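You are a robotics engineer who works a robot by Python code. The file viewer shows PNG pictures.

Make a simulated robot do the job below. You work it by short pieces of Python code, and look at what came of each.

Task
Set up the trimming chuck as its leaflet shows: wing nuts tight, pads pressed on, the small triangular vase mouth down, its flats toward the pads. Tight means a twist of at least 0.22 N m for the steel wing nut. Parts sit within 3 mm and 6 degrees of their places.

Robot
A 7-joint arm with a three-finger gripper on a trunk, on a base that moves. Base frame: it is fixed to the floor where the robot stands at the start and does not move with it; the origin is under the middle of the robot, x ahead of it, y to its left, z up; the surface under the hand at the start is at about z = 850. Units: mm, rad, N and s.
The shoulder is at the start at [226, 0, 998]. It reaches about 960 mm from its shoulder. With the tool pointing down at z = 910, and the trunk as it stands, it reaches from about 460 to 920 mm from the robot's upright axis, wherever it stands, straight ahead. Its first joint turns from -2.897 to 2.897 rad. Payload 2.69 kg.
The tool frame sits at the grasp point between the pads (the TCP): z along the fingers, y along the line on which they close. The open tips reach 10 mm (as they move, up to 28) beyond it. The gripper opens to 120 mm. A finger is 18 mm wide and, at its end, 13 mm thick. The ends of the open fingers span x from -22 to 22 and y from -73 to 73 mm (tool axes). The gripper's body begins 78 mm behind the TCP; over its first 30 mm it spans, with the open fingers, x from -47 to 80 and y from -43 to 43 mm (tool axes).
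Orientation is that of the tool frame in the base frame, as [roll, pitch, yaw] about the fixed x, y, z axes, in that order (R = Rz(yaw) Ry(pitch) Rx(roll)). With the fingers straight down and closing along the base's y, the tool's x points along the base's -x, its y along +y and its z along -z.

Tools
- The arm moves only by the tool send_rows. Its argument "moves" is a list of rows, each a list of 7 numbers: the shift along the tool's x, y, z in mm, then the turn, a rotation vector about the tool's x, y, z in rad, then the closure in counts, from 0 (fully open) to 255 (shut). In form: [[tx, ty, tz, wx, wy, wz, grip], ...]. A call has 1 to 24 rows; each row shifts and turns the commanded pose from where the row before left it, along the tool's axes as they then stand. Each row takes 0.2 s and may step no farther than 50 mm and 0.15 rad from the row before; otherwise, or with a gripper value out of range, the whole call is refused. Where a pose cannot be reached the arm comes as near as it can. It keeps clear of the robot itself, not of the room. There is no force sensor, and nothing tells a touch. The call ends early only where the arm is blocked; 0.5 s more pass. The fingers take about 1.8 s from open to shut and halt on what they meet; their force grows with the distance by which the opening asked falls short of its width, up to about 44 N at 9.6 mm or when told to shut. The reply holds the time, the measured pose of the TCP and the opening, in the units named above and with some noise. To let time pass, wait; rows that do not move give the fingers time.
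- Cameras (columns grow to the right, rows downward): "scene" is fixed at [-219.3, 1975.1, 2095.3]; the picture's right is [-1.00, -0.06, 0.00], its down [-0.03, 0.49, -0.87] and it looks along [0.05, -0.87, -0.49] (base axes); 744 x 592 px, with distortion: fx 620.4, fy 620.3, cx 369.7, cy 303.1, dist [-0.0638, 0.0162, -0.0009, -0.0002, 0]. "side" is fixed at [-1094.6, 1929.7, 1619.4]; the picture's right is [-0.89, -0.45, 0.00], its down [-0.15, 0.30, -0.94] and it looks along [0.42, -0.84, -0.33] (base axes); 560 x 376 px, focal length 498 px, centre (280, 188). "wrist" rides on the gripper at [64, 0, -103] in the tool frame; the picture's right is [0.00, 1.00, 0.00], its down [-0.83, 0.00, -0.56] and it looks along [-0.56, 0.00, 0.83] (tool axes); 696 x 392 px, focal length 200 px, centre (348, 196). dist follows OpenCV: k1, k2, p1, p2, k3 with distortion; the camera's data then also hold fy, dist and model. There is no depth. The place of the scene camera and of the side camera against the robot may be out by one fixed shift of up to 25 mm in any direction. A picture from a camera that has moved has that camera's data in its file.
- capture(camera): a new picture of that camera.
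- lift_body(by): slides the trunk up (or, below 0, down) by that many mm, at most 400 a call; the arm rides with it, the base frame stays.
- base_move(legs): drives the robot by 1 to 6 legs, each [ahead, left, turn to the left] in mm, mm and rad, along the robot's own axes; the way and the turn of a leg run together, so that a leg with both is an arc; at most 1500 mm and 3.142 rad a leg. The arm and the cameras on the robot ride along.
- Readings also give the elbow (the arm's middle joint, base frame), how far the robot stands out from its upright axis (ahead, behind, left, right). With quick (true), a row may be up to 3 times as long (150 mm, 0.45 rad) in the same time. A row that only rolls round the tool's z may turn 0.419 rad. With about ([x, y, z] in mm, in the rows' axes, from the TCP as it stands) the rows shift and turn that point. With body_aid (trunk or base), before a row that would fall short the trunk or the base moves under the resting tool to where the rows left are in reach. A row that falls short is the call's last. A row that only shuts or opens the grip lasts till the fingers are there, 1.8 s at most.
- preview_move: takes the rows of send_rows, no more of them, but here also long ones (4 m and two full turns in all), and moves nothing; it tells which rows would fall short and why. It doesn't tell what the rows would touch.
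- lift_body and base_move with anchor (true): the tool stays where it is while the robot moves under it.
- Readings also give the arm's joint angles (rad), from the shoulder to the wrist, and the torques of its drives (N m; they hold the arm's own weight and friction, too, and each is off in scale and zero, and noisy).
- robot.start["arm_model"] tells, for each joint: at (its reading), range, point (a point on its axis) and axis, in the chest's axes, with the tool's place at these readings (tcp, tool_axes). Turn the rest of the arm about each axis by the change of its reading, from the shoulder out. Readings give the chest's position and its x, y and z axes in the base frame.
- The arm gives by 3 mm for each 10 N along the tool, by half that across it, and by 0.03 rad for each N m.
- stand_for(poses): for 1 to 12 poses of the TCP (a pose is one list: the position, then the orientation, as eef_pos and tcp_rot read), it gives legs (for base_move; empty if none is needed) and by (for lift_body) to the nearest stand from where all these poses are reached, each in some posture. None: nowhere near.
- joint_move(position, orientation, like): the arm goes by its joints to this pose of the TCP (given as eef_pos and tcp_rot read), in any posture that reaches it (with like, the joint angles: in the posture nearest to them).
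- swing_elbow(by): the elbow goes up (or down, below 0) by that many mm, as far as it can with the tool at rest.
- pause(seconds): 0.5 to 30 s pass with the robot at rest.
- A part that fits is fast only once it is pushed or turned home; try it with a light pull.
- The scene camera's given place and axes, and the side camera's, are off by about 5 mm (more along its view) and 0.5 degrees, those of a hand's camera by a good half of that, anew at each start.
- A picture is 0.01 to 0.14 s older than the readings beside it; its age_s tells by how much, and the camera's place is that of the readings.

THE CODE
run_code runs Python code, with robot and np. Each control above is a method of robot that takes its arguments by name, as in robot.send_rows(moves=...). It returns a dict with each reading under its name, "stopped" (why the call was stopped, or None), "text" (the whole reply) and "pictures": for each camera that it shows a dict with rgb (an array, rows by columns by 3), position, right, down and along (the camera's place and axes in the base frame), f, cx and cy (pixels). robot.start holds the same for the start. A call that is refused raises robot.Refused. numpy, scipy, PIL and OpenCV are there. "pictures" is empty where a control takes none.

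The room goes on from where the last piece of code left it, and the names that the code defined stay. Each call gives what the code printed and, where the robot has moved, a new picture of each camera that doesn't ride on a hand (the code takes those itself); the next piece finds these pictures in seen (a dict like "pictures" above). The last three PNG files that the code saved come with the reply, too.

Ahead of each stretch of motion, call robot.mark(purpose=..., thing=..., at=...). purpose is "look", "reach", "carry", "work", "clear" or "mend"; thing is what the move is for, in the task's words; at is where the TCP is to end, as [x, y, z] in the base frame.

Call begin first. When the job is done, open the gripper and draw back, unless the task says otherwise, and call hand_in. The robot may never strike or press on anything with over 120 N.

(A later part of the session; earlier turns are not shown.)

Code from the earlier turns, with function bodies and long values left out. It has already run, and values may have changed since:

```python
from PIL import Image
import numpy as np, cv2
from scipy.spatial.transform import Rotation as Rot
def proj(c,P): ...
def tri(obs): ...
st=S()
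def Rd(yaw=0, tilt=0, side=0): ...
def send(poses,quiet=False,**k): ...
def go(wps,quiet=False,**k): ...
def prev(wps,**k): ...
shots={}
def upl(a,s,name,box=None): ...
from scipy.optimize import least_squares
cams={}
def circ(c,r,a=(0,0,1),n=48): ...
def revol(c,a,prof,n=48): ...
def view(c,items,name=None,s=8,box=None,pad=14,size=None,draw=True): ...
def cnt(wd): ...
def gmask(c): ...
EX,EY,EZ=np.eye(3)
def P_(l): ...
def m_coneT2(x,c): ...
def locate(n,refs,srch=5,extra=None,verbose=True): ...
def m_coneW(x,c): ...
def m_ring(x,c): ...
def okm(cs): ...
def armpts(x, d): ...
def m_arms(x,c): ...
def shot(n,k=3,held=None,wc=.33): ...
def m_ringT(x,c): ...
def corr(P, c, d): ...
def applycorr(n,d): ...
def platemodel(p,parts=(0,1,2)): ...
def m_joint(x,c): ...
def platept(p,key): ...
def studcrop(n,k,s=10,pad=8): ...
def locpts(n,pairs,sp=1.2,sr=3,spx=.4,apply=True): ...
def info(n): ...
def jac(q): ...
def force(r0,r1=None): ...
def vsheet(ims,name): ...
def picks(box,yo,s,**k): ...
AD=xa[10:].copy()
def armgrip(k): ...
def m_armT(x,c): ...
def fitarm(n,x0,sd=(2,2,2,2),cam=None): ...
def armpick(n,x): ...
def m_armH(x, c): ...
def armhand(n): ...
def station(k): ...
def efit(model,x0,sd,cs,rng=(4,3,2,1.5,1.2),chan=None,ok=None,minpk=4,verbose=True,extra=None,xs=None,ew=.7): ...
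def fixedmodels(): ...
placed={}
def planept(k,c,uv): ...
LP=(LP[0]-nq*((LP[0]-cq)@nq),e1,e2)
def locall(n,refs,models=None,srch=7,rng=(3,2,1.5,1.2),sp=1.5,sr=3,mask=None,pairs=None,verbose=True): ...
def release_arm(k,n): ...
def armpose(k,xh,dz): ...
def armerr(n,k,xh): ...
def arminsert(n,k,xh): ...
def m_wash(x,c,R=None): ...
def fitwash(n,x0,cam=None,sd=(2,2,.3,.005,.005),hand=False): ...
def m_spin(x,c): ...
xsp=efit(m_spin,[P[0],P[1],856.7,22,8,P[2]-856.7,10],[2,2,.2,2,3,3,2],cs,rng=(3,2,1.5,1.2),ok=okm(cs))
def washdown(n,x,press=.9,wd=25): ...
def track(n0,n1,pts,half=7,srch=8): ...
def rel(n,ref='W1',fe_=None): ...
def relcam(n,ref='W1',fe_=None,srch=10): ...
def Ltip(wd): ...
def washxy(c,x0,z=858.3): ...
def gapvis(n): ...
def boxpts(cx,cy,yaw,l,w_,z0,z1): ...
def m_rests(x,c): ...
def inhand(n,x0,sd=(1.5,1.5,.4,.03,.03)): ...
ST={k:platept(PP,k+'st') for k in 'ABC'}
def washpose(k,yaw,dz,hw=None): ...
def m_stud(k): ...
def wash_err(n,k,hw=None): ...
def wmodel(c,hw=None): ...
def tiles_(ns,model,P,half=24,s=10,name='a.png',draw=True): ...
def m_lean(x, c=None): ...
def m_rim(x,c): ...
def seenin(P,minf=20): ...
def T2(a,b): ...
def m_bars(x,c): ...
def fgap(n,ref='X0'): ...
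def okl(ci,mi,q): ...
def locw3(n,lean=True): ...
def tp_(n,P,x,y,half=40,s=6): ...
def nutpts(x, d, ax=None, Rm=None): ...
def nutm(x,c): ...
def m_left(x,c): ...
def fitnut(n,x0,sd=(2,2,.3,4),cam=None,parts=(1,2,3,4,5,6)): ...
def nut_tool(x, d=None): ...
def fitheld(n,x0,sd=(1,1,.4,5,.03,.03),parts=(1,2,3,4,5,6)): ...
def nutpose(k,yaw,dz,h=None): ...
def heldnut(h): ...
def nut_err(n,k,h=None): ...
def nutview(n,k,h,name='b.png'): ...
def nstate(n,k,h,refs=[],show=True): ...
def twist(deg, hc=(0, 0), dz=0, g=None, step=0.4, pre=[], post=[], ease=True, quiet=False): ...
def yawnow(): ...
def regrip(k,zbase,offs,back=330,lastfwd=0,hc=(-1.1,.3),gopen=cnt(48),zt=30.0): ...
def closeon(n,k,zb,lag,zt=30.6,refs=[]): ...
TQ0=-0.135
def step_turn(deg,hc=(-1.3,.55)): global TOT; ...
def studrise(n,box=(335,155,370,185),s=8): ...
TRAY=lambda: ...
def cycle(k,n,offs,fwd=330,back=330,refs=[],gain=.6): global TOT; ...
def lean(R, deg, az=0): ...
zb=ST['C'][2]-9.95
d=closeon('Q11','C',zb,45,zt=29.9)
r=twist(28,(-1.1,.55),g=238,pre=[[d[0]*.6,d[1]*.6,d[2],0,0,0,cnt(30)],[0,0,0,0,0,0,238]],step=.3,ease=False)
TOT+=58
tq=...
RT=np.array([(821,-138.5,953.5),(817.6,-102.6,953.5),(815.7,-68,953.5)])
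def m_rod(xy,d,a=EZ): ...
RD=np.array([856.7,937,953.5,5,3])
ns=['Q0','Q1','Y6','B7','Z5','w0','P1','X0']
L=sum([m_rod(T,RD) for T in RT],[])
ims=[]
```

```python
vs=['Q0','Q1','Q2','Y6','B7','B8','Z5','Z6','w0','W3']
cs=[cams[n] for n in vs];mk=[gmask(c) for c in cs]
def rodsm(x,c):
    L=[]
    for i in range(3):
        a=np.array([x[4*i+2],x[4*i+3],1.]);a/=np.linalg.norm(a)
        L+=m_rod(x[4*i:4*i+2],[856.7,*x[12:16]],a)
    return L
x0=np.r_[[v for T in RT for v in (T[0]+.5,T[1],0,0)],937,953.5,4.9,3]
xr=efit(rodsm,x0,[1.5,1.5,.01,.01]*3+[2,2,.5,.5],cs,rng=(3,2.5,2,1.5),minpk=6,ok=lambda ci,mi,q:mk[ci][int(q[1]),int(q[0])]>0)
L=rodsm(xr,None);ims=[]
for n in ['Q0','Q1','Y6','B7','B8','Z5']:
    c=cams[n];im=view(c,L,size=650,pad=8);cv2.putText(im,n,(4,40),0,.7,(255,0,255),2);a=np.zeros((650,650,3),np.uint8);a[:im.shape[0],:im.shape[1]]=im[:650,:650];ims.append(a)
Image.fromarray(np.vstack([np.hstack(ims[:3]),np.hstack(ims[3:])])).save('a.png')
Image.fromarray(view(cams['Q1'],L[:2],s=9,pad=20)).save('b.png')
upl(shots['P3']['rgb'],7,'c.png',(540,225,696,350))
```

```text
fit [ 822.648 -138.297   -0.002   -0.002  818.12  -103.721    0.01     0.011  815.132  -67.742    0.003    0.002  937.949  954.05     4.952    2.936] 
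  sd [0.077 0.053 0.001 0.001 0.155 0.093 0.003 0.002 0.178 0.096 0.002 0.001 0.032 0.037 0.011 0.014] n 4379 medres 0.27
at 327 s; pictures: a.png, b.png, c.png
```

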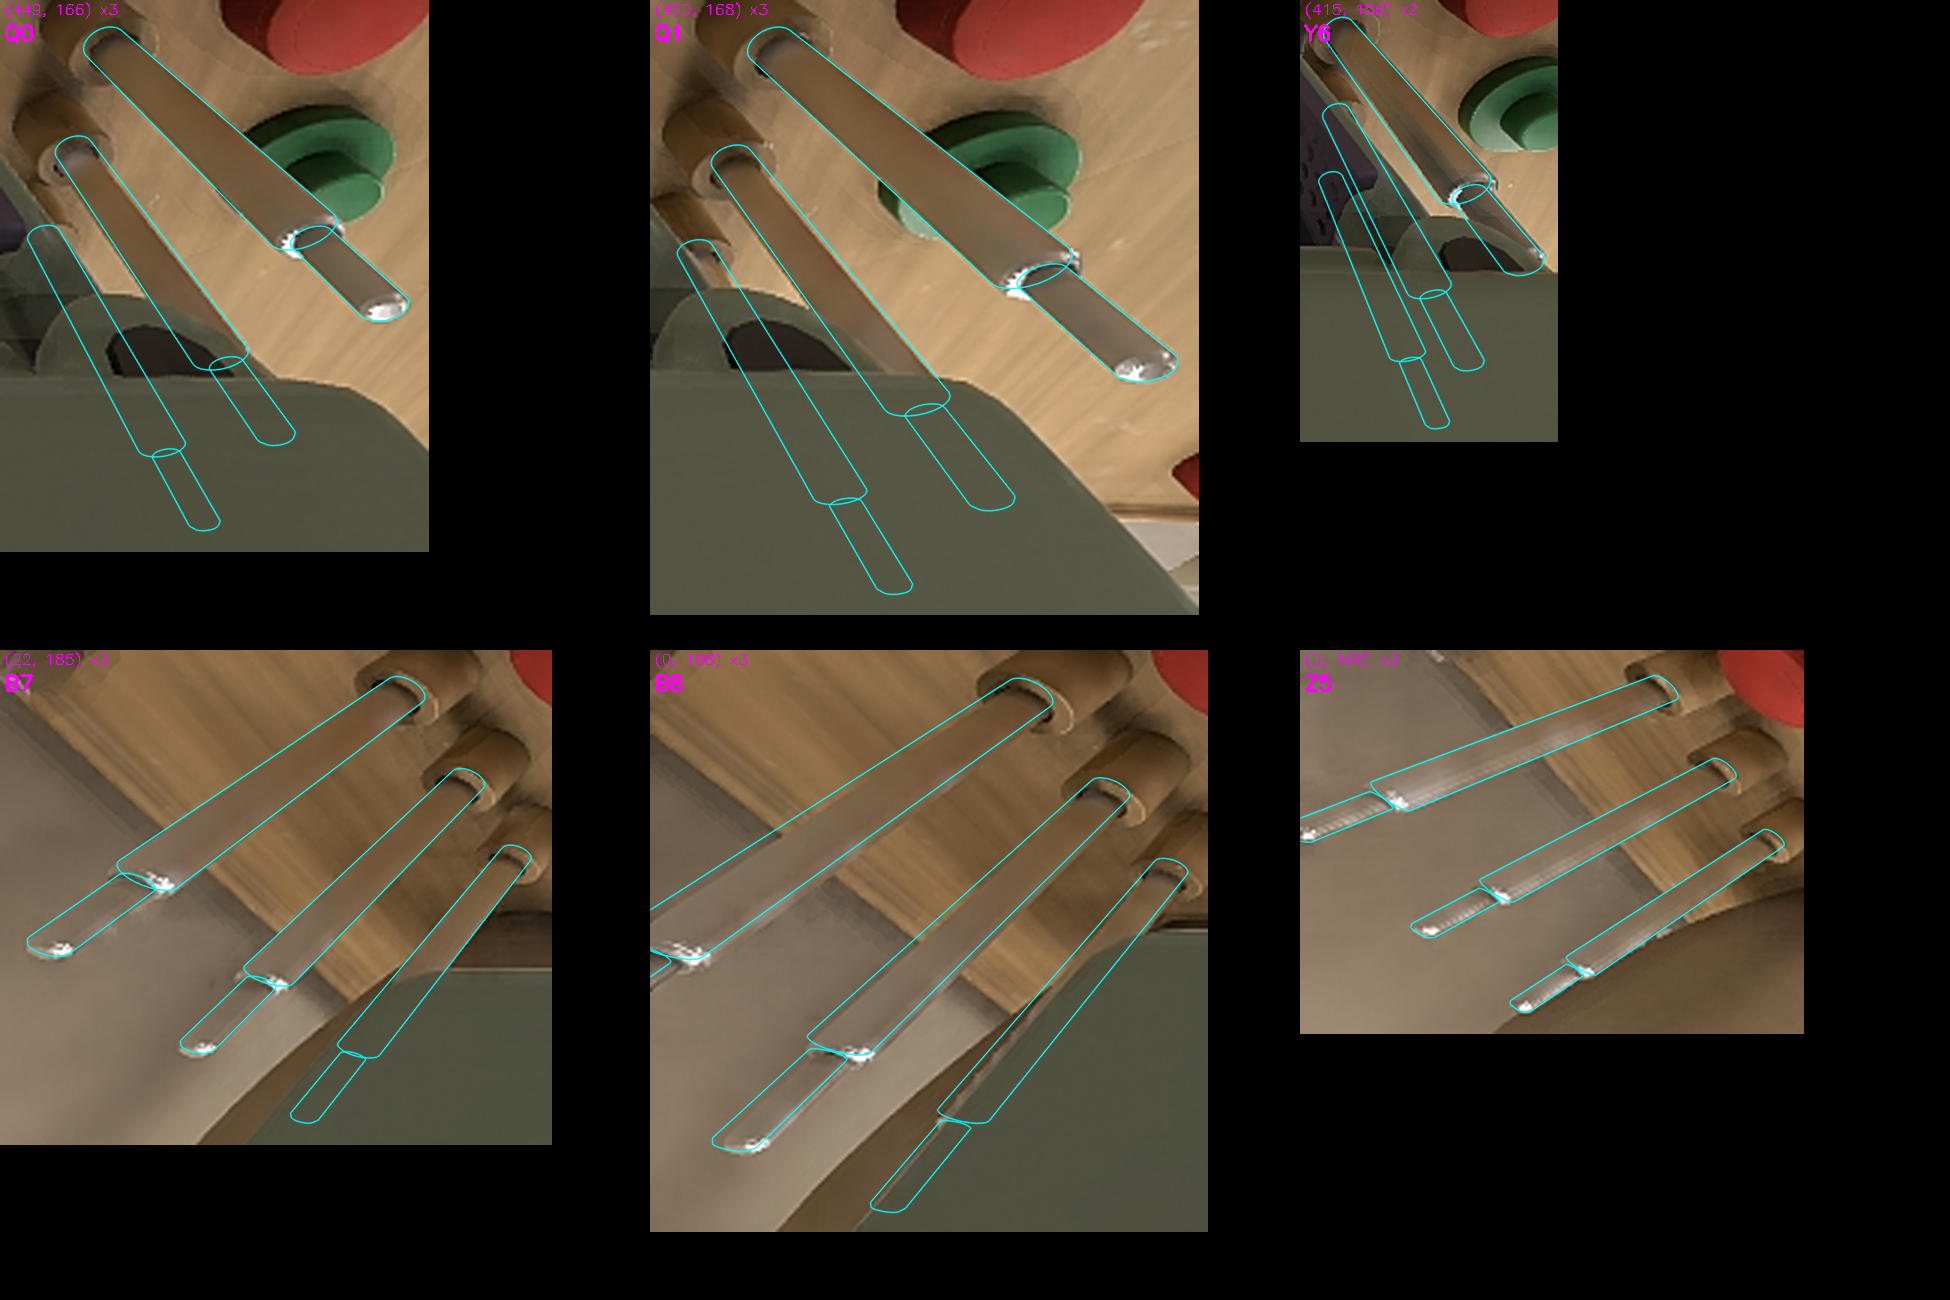

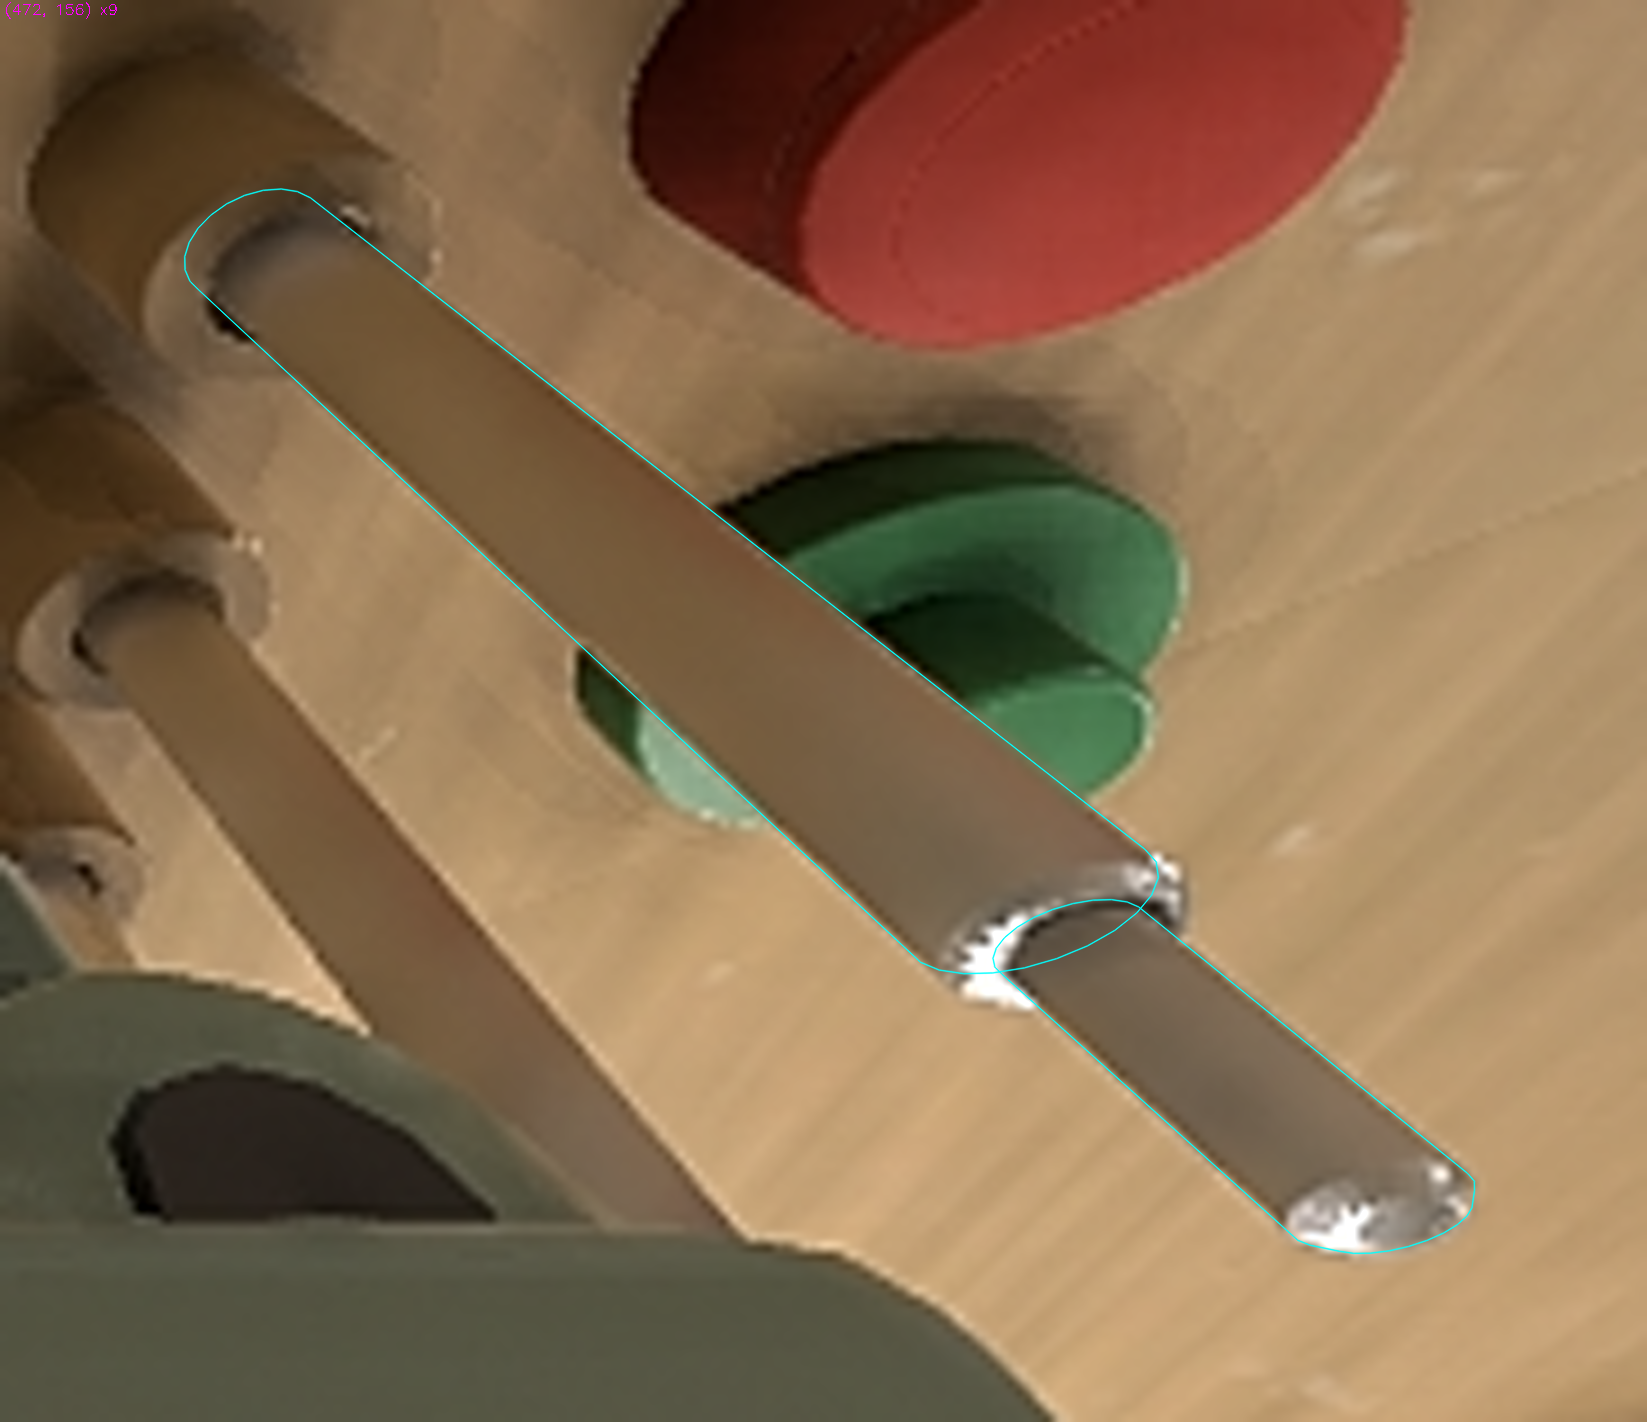

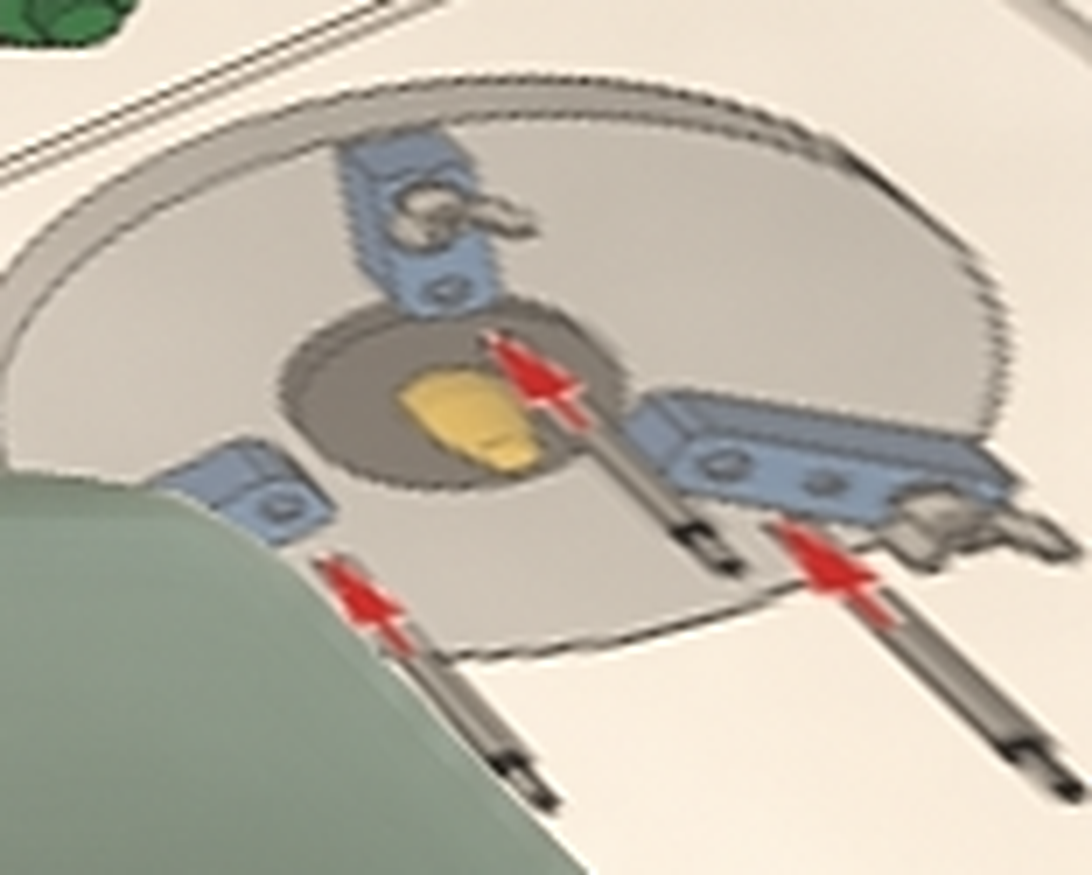

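```python
Vp=[np.array([835,25,z]) for z in (860,930,1005)]
for P in Vp: print([(a,b) for a,b,_ in seenin(P)])
def sheet(ns,name,k=3,s=.93):
    ims=[]
    for n in ns:
        a=cv2.resize(np.ascontiguousarray(shots[n]['rgb'] if n in shots else cams[n]['rgb']),None,fx=s,fy=s,interpolation=cv2.INTER_AREA);cv2.putText(a,n,(4,24),0,.8,(255,0,255),2);ims.append(a)
    while len(ims)%k: ims.append(ims[0]*0)
    Image.fromarray(np.vstack([np.hstack(ims[i:i+k]) for i in range(0,len(ims),k)])).save(name)
sheet(['w0','B13','X0','W0','X1','X3','Y0','Z0','L1','C1','B11','Z5'],'a.png')
```

```text
[(119, 'B12'), (141, 'B11'), (146, 'P1'), (146, 'P2'), (162, 'W9b'), (163, 'P0'), (164, 'W1'), (164, 'W4'), (164, 'W7'), (164, 'W9'), (165, 'W5'), (165, 'W8'), (165, 'W11'), (165, 'W14'), (165, 'W15'), (165, 'W16'), (165, 'W17'), (165, 'W19'), (165, 'W20'), (166, 'W2'), (166, 'W12'), (168, 'W18'), (169, 'W13'), (169, 'W21'), (169, 'X0'), (169, 'X0n'), (171, 'W10'), (172, 'W0'), (172, 'W6'), (177, 'X4'), (186, 'W3'), (194, 'A1'), (196, 'X3'), (201, 'A2'), (205, 'A3'), (216, 'C2'), (216, 'C3'), (240, 'C1'), (250, 'L1'), (251, 'C4'), (289, 'Z0'), (302, 'Q10'), (304, 'Q7'), (304, 'Q8'), (305, 'Q5'), (311, 'Q4'), (317, 'Z2'), (317, 'Z3'), (317, 'N10'), (318, 'Z4'), (319, 'Z6'), (320, 'Z5'), (322, 'Z1'), (322, 'Z1n'), (378, 'C9'), (379, 'C8'), (382, 'C7'), (383, 'C6'), (401, 'C5'), (446, 'w0')]
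[(82, 'B11'), (104, 'W9b'), (106, 'W1'), (106, 'W4'), (106, 'W7'), (106, 'W9'), (107, 'W5'), (107, 'W8'), (107, 'W11'), (107, 'W14'), (107, 'W15'), (107, 'W16'), (107, 'W17'), (107, 'W19'), (107, 'W20'), (108, 'W2'), (108, 'W12'), (110, 'W18'), (111, 'W13'), (111, 'W21'), (111, 'X0'), (111, 'X0n'), (113, 'W6'), (113, 'W10'), (114, 'W0'), (128, 'W3'), (198, 'C1'), (209, 'C4'), (218, 'L1'), (231, 'Z0'), (244, 'Q10'), (246, 'Q7'), (246, 'Q8'), (247, 'Q5'), (253, 'Q4'), (259, 'Z2'), (259, 'N10'), (260, 'Z3'), (260, 'Z4'), (262, 'Z6'), (263, 'Z5'), (264, 'Z1'), (264, 'Z1n'), (345, 'C5'), (388, 'w0')]
[(184, 'L1'), (201, 'Z6'), (202, 'Z5')]
at 327 s; pictures: a.png
```

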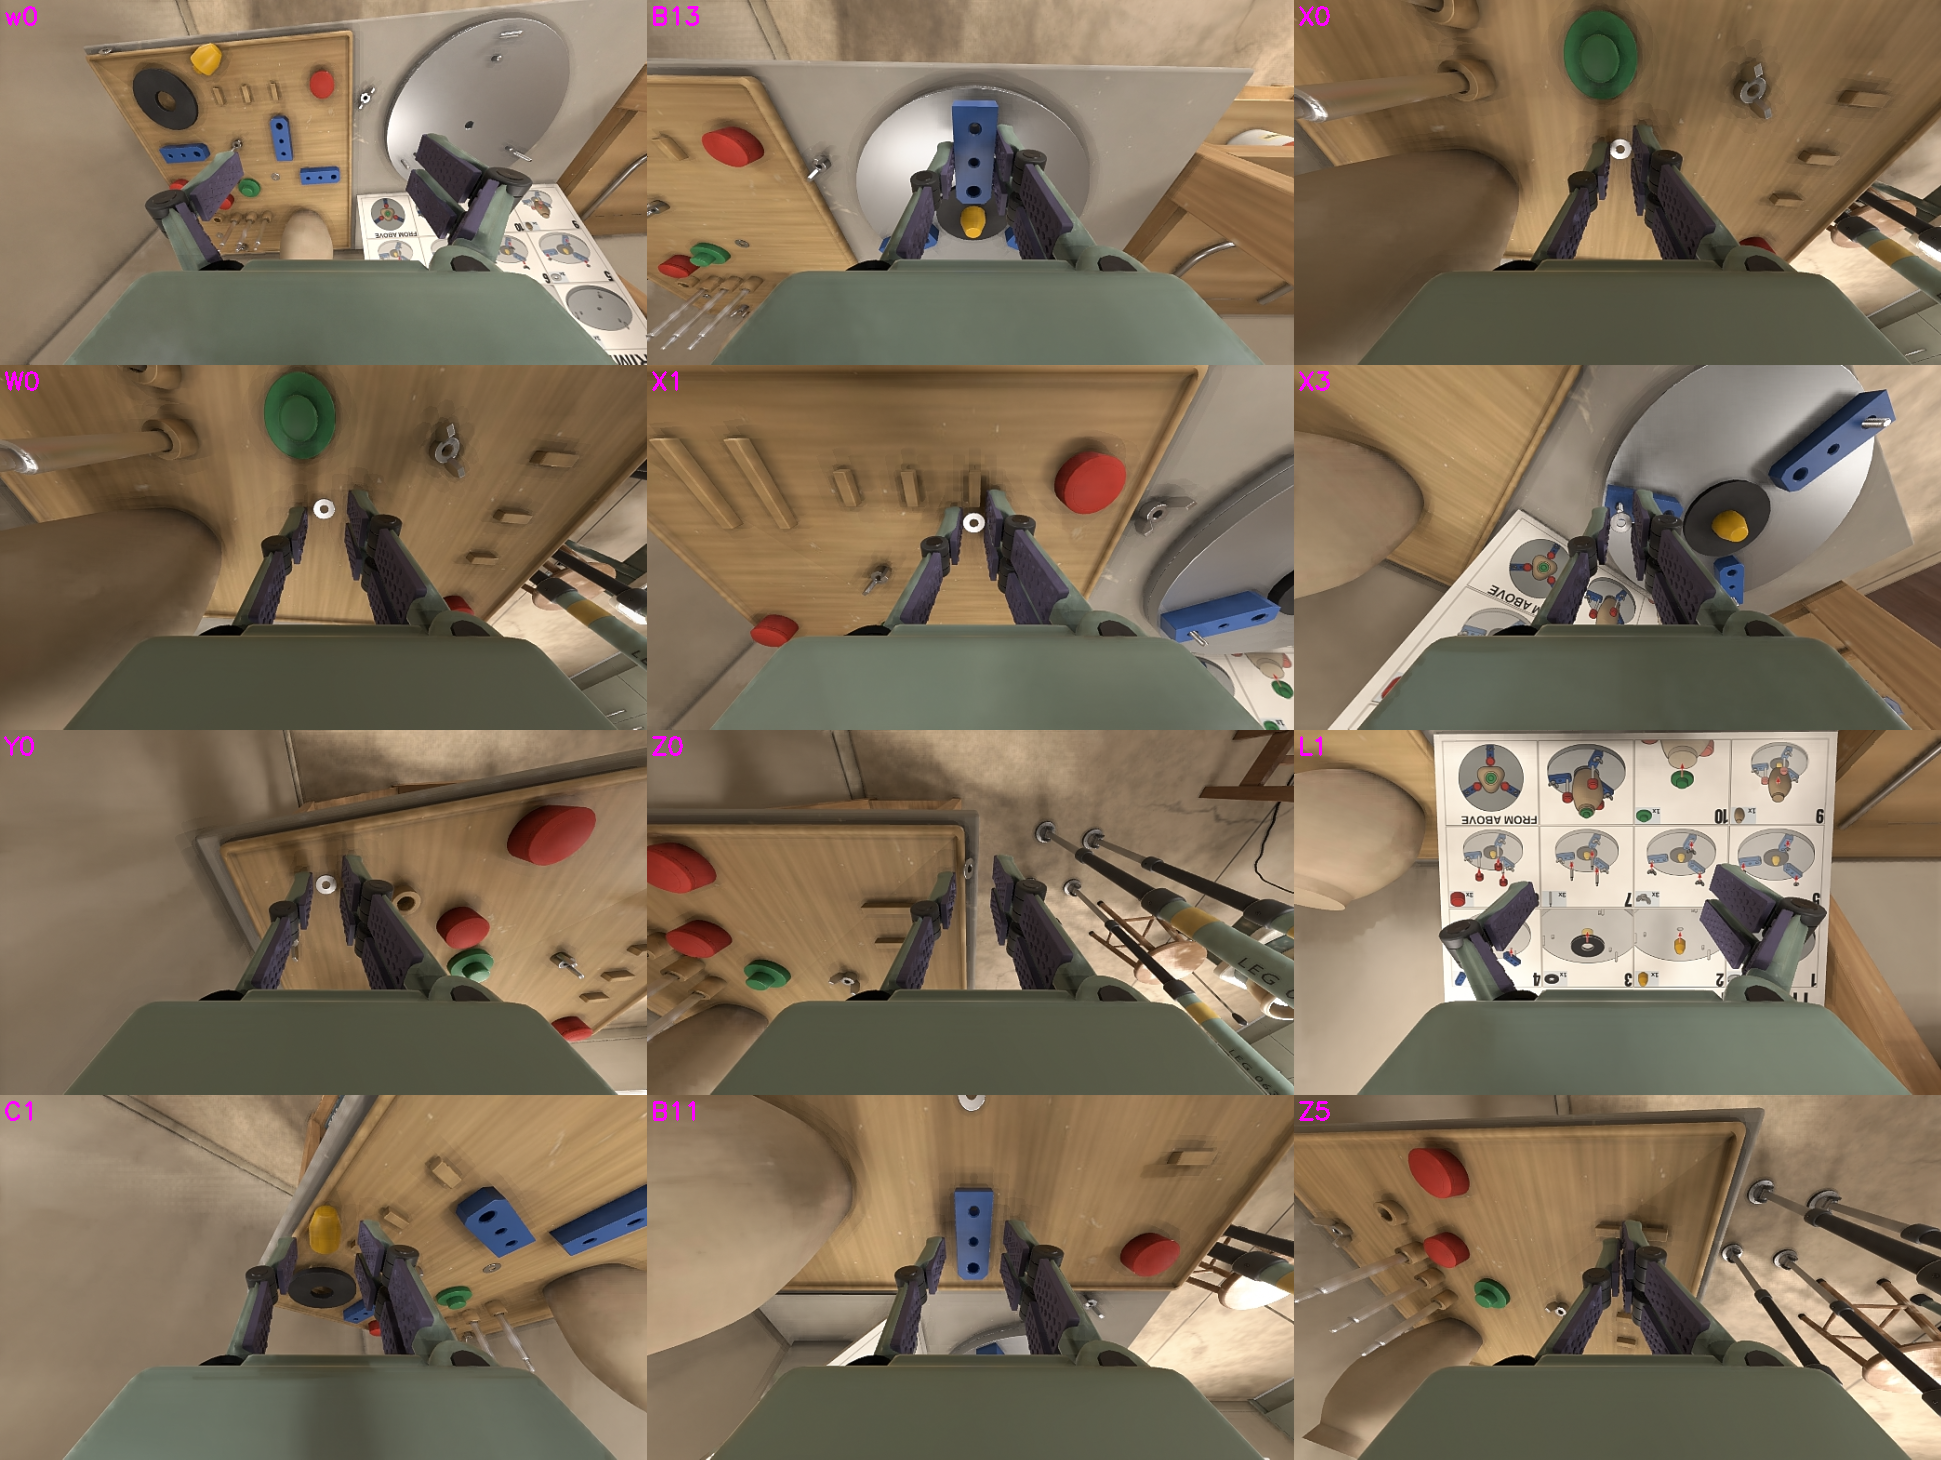

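```python
def crop(n,box,s):
    a=shots[n]['rgb'] if n in shots else cams[n]['rgb']
    a=cv2.resize(np.ascontiguousarray(a[box[1]:box[3],box[0]:box[2]]),None,fx=s,fy=s,interpolation=cv2.INTER_CUBIC);cv2.putText(a,n,(4,24),0,.8,(255,0,255),2);return a
def hs(ims):
    H=max(a.shape[0] for a in ims);return np.hstack([np.pad(a,((0,H-a.shape[0]),(0,0),(0,0))) for a in ims])
Image.fromarray(hs([crop('L1',(0,10,180,220),4),crop('Z5',(0,200,220,392),4)])).save('a.png')
# rectify the leaflet's top view from P0/N0/L1
def rect(n,u0,u1,v0,v1,s=8):
    o_,eu,ev=LP;U,V=np.meshgrid(np.arange(u0,u1,1/s),np.arange(v1,v0,-1/s))
    P=o_+U[...,None]*eu+V[...,None]*ev;uv=proj(cams[n],P.reshape(-1,3)).reshape(*U.shape,2).astype(np.float32)
    return cv2.remap(np.ascontiguousarray(cams[n]['rgb']),uv[...,0],uv[...,1],cv2.INTER_CUBIC)[:,::-1]
Image.fromarray(hs([rect('N0',0,110,0,100),rect('L1',0,110,0,100)])).save('b.png')
Image.fromarray(hs([rect('P3',100,320,0,100),])).save('c.png')
```

```text
at 327 s; pictures: a.png, b.png, c.png
```

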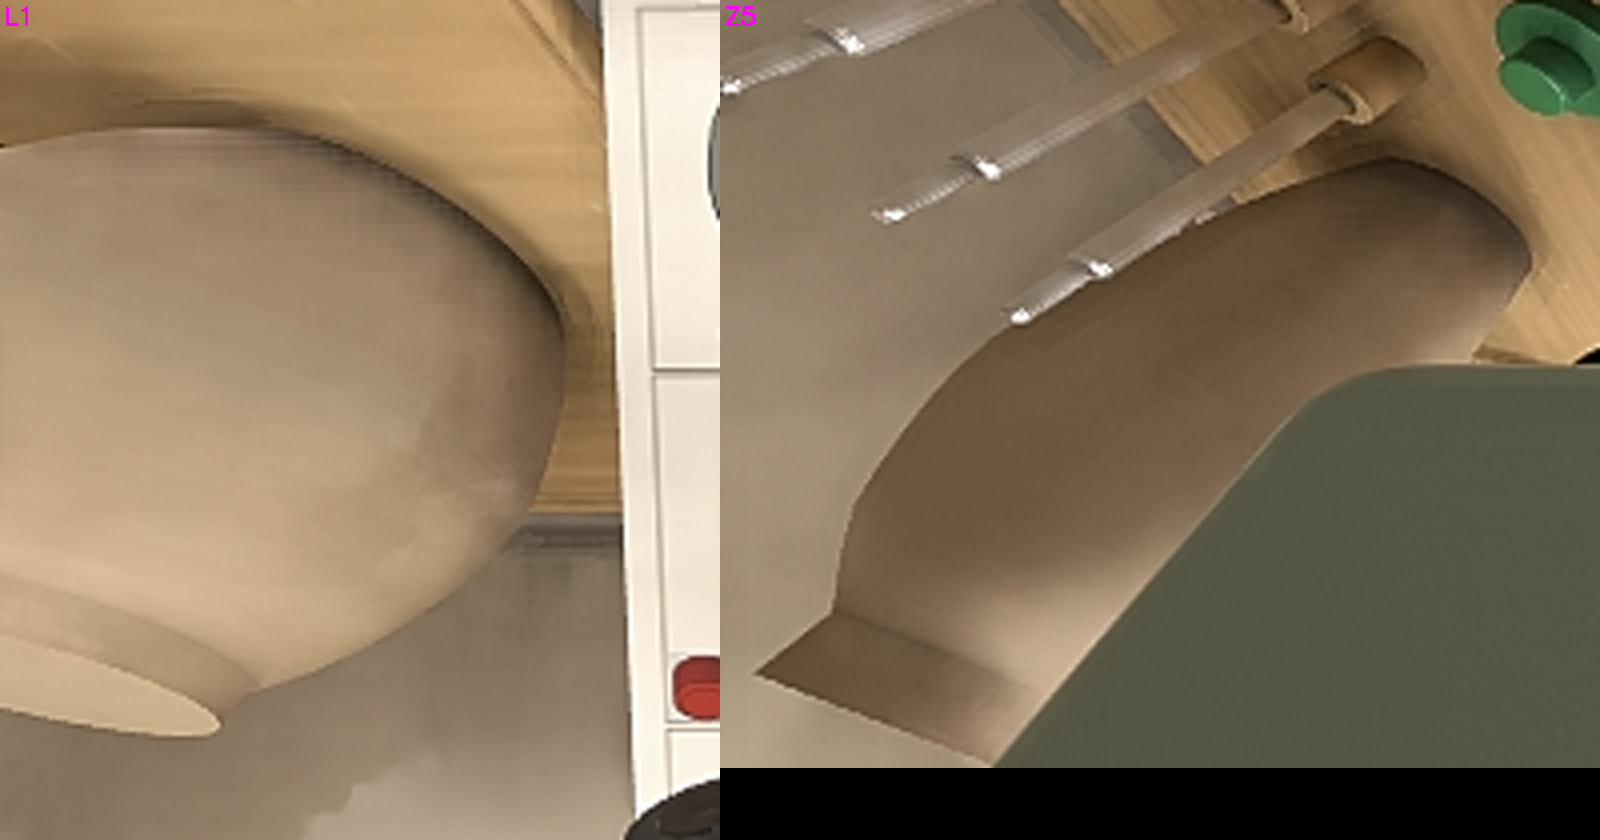

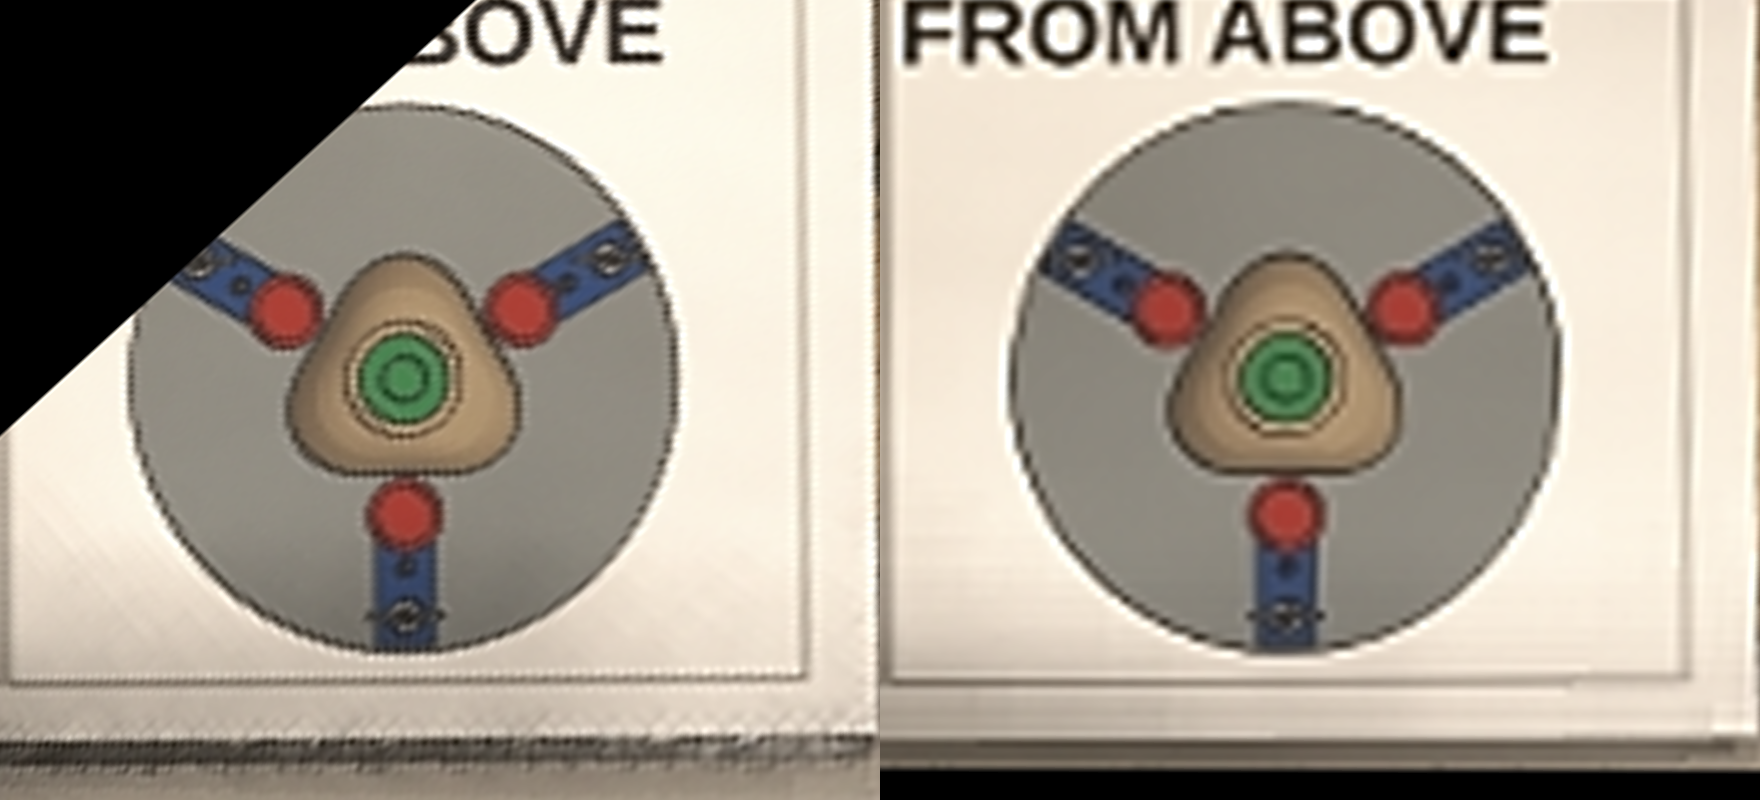

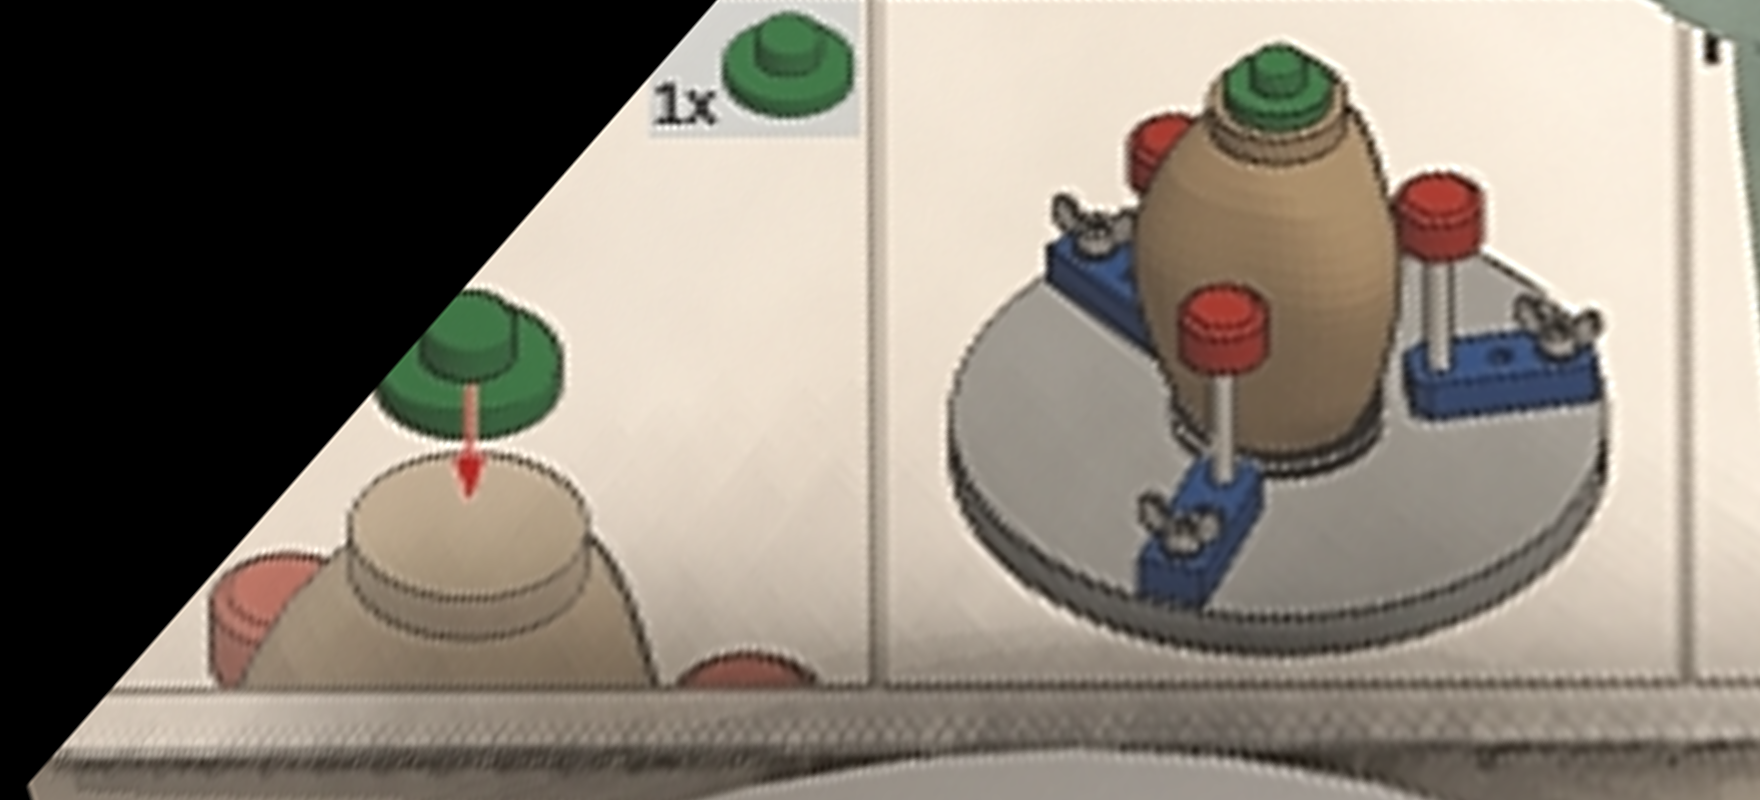

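```python
from scipy.interpolate import PchipInterpolator as PC_
VS=np.array([0,.15,.3,.5,.7,.85,1.])
def vase_local(d,ns=22,nt=48):
    # d: H,hf,Rf, R(7 knots), e(7 knots); corner along local +x
    H,hf,Rf=d[:3];s=np.linspace(0,1,ns);Rr=PC_(VS,d[3:10])(s);ee=PC_(VS,d[10:17])(s);t=np.arange(nt)*2*np.pi/nt
    r=Rr[:,None]*(1+ee[:,None]*np.cos(3*t)[None]);body=np.stack([r*np.cos(t),r*np.sin(t),np.broadcast_to((s*(H-hf))[:,None],r.shape)],-1)
    return body,revol([0,0,0],EZ,[(H-hf,Rf),(H,Rf)],nt),circ([0,0,H],Rf,n=nt)
def m_vase(x,d,Rm=None):
    b,f,top=vase_local(d);Q=Rot.from_euler('z',x[3],degrees=True).as_matrix()
    if Rm is not None: Q=Rm@Q
    T=lambda P:P.reshape(-1,3)@Q.T+np.array(x[:3])
    return [('hull',T(b)),('hull',T(f)),('loop',T(top))]
def multi(ns,L,name,S=640,k=3,pad=10):
    ims=[]
    for n in ns:
        c=cams[n];im=view(c,L(c) if callable(L) else L,size=S,pad=pad);cv2.putText(im,n,(4,40),0,.7,(255,0,255),2)
        if max(im.shape[:2])>S: f=S/max(im.shape[:2]);im=cv2.resize(im,None,fx=f,fy=f)
        a=np.zeros((S,S,3),np.uint8);a[:im.shape[0],:im.shape[1]]=im[:S,:S];ims.append(a)
    while len(ims)%k: ims.append(ims[0]*0)
    Image.fromarray(np.vstack([np.hstack(ims[i:i+k]) for i in range(0,len(ims),k)])).save(name)
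print(cams['Z5']['position'],cams['L1']['position'])
print(tri([(cams['Z5'],(758-720)/4,200+672/4),(cams['L1'],0,10+700/4)]))
VD=np.array([155,10,27.5,36,45,50,52,47,39,27.5,.08,.12,.14,.14,.12,.08,0])
xv=np.array([835,25,856.7,0])
multi(['L1','Z5','w0','X0','X3','B11','C1','P0','C4'],m_vase(xv,VD),'a.png')
```

```text
[ 552.459 -259.465 1010.445] [ 659.224  324.415 1108.551]
(array([ 851.361,    0.608, 1011.788]), [array([ 0.6, -0.4]), array([-0.2,  0.3])])
at 327 s; pictures: a.png
```

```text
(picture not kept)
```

```python
def cv_(pts,box,s,org): return (np.array(pts,float)-org+.5)/s-.5+box
SP={'L1':cv_([(0,148),(160,126),(300,137),(430,195),(540,280),(567,360),(550,470),(500,550),(400,625),(300,678)],(0,10),4,(0,0)),
'Z5':cv_([(835,605),(855,505),(920,400),(1000,330),(1250,195),(1380,158),(1470,190),(1530,260),(1490,335)],(0,200),4,(720,0)),
'w0':cv_([(1350,300),(1352,220),(1375,135),(1420,80),(1490,52),(1560,75),(1605,140),(1630,220),(1637,300)],(287,215),5,(1280,0)),
'X0':cv_([(0,713),(100,692),(240,667),(370,657),(460,695),(485,760),(470,820),(447,880)],(0,152),2,(0,640)),
'X3':cv_([(640,690),(760,715),(860,765),(920,845),(885,915),(835,968),(770,1012),(700,1037),(640,1053)],(0,49),2,(640,640)),
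'C1':cv_([(38,1400),(70,1465),(120,1535),(190,1590),(249,1630),(170,1308),(245,1325),(60,1342)],(571,167),2,(0,1280)),
'P0':cv_([(640,1637),(700,1603),(775,1548),(850,1485),(880,1450)],(0,92),2,(640,1280)),
'C4':cv_([(1345,1485),(1385,1565),(1450,1650),(1550,1722),(1675,1790),(1530,1323),(1670,1352)],(564,143),3,(1280,1280))}
from scipy.spatial import ConvexHull
def sdist(c,P,U):
    P=P[(P-c['position'])@c['along']>12];E=ConvexHull(proj(c,P)).equations;return (U@E[:,:2].T+E[:,2]).max(1)
VD0=np.array([156,10,27.8,35,41,46,51,52,46,27.8,.08,.12,.14,.14,.14,.12,0]);VSD=np.array([1,1,.5,5,5,5,5,5,5,1,.06,.06,.05,.05,.05,.06,.01])
def res(z):
    L=m_vase([z[0],z[1],856.7,z[2]],z[3:]);return np.r_[np.concatenate([sdist(cams[n],L[0][1],U) for n,U in SP.items()]),(z[3:]-VD0)/VSD]
best=[]
for th in (0,30,60,90):
    s=least_squares(res,np.r_[835,25,th+120,VD0],loss='soft_l1',x_scale=np.r_[1,1,2,VSD]);best.append(s);print(round(s.cost,1),s.x.round(2))
s=min(best,key=lambda s:s.cost);xv=np.array([s.x[0],s.x[1],856.7,s.x[2]]);VD=s.x[3:]
multi(['L1','Z5','w0','X0','X3','B11','C1','P0','C4'],lambda c:[(k,P[(P-c['position'])@c['along']>12]) for k,P in m_vase(xv,VD) if ((P-c['position'])@c['along']>12).sum()>5],'a.png')
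```

```text
36.7 [837.86  24.19  89.66 155.61  10.39  27.8   36.67  41.    50.85  54.87  54.11  44.4   27.35   0.01   0.12   0.1    0.15   0.14   0.1   -0.  ]
52.0 [837.78  24.17 143.9  156.07   9.93  27.8   36.32  43.47  41.01  54.73  53.1   36.51  28.14  -0.01  -0.07   0.12  -0.15  -0.15   0.09   0.  ]
33.0 [837.69  24.12 203.88 155.84  10.16  27.8   36.32  44.14  46.14  54.58  52.61  43.24  27.44   0.01   0.08   0.19   0.13   0.15   0.1   -0.  ]
33.2 [837.75  24.05 205.69 155.79  10.21  27.8   36.45  44.45  48.49  54.97  52.88  43.44  27.47   0.01   0.07   0.15   0.11   0.16   0.1   -0.  ]
at 327 s; pictures: a.png
```

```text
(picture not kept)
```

```python
RODS=[xr[4*i:4*i+2]+xr[4*i+2:4*i+4]*70 for i in range(3)];print(RODS)
RD=np.array([856.7,939.,954.1,4.95,2.95])
HR=np.array([-1.1,1.0,0])
p0=st.p.copy();R0=st.R.copy();R=Rd(94.5)
pr=np.r_[RODS[0],940]-R@HR
wp=[(p0+[0,0,55],None,None),((690,0,997),R,None),((745,-128,997),R,None),(pr+[0,0,50],R,None)]
prev(wp,step=45,blend=35)
robot.mark(purpose='clear',thing='wing nut',at=[float(p0[0]),float(p0[1]),977.])
send([(p0,R0,cnt(26))])
robot.mark(purpose='reach',thing='rod',at=[float(v) for v in pr])
go(wp,step=45,blend=35)
def fitrod(n,xy,sd=(2,2,.012,.012),name='b.png'):
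    c=cams[n];m=gmask({**c,'held':None,'w':c['w']+2})
    def f(x,c):
        a=np.array([x[2],x[3],1.]);a/=np.linalg.norm(a);return m_rod(x[:2]-x[2:4]*70,RD,a)
    x=efit(f,[*xy,0,0],sd,[c],rng=(4,3,2,1.5,1.2),minpk=5,ok=lambda ci,mi,q:m[int(q[1]),int(q[0])]>0)
    L=f(x,c);Image.fromarray(np.hstack([view(c,L,s=10,pad=22),view(c,L,s=10,pad=22,draw=False)])).save(name)
    print('rod in tool',(c['tR'].T@(np.r_[x[:2],926.7]-c['tp'])).round(2));return x
c=shot('R0');locall('R0',['Y6','Q0'],models=m_spin(xsp,None)+m_rod(xr[4:6],RD,[xr[6],xr[7],1]))
x=fitrod('R0',RODS[0])
upl(shots['R0']['rgb'],2.5,'a.png')
```

```text
[array([ 822.482, -138.471]), array([ 818.79 , -102.924]), array([815.335, -67.614])]
every row is in reach
t 327.9 pos [650.8, 409.0, 920.5] err [ 0.879  0.985 -2.055] rot err [ 4. -3. -7.] w 25.9 stop None
   q [-1.459, 1.861, 1.513, 1.333, 1.304, 1.689, 0.911] tq [0.23, 17.55, -8.81, -3.9, -0.1, 0.27, -0.12] elbow [298.0, 336.3, 1103.9]
t 331.9 pos [823.7, -140.3, 991.8] err [ 0.135 -0.811  1.8  ] rot err [-1.  1. -2.] w 25.9 stop None
   q [-0.344, 1.976, 1.55, 1.072, 1.22, 1.778, 0.726] tq [0.33, 19.74, -7.71, -4.52, -0.01, 0.17, -0.18] elbow [548.1, 78.0, 1140.5]
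matches 8 pts-only d [ 0.24 -0.63 -2.36 -0.21 -0.66  0.5 ] joint d [ 0.47 -0.59 -2.26 -0.41  0.18  0.62] med 0.31
R0 tp [ 823.94 -140.86  988.8 ] vs cmd [ 0.37 -1.37 -1.2 ] [-1.3  0.3 -0.3] vs tcp [ 0.2 -0.6 -3. ] vs cam [ 0.8  0.2 -2.6]
fit [ 821.527 -138.289    0.001    0.002] 
  sd [0.099 0.176 0.004 0.005] n 108 medres 0.25
rod in tool [-2.83  2.17 62.1 ]
at 332 s; pictures: scene, side, b.png, a.png
```

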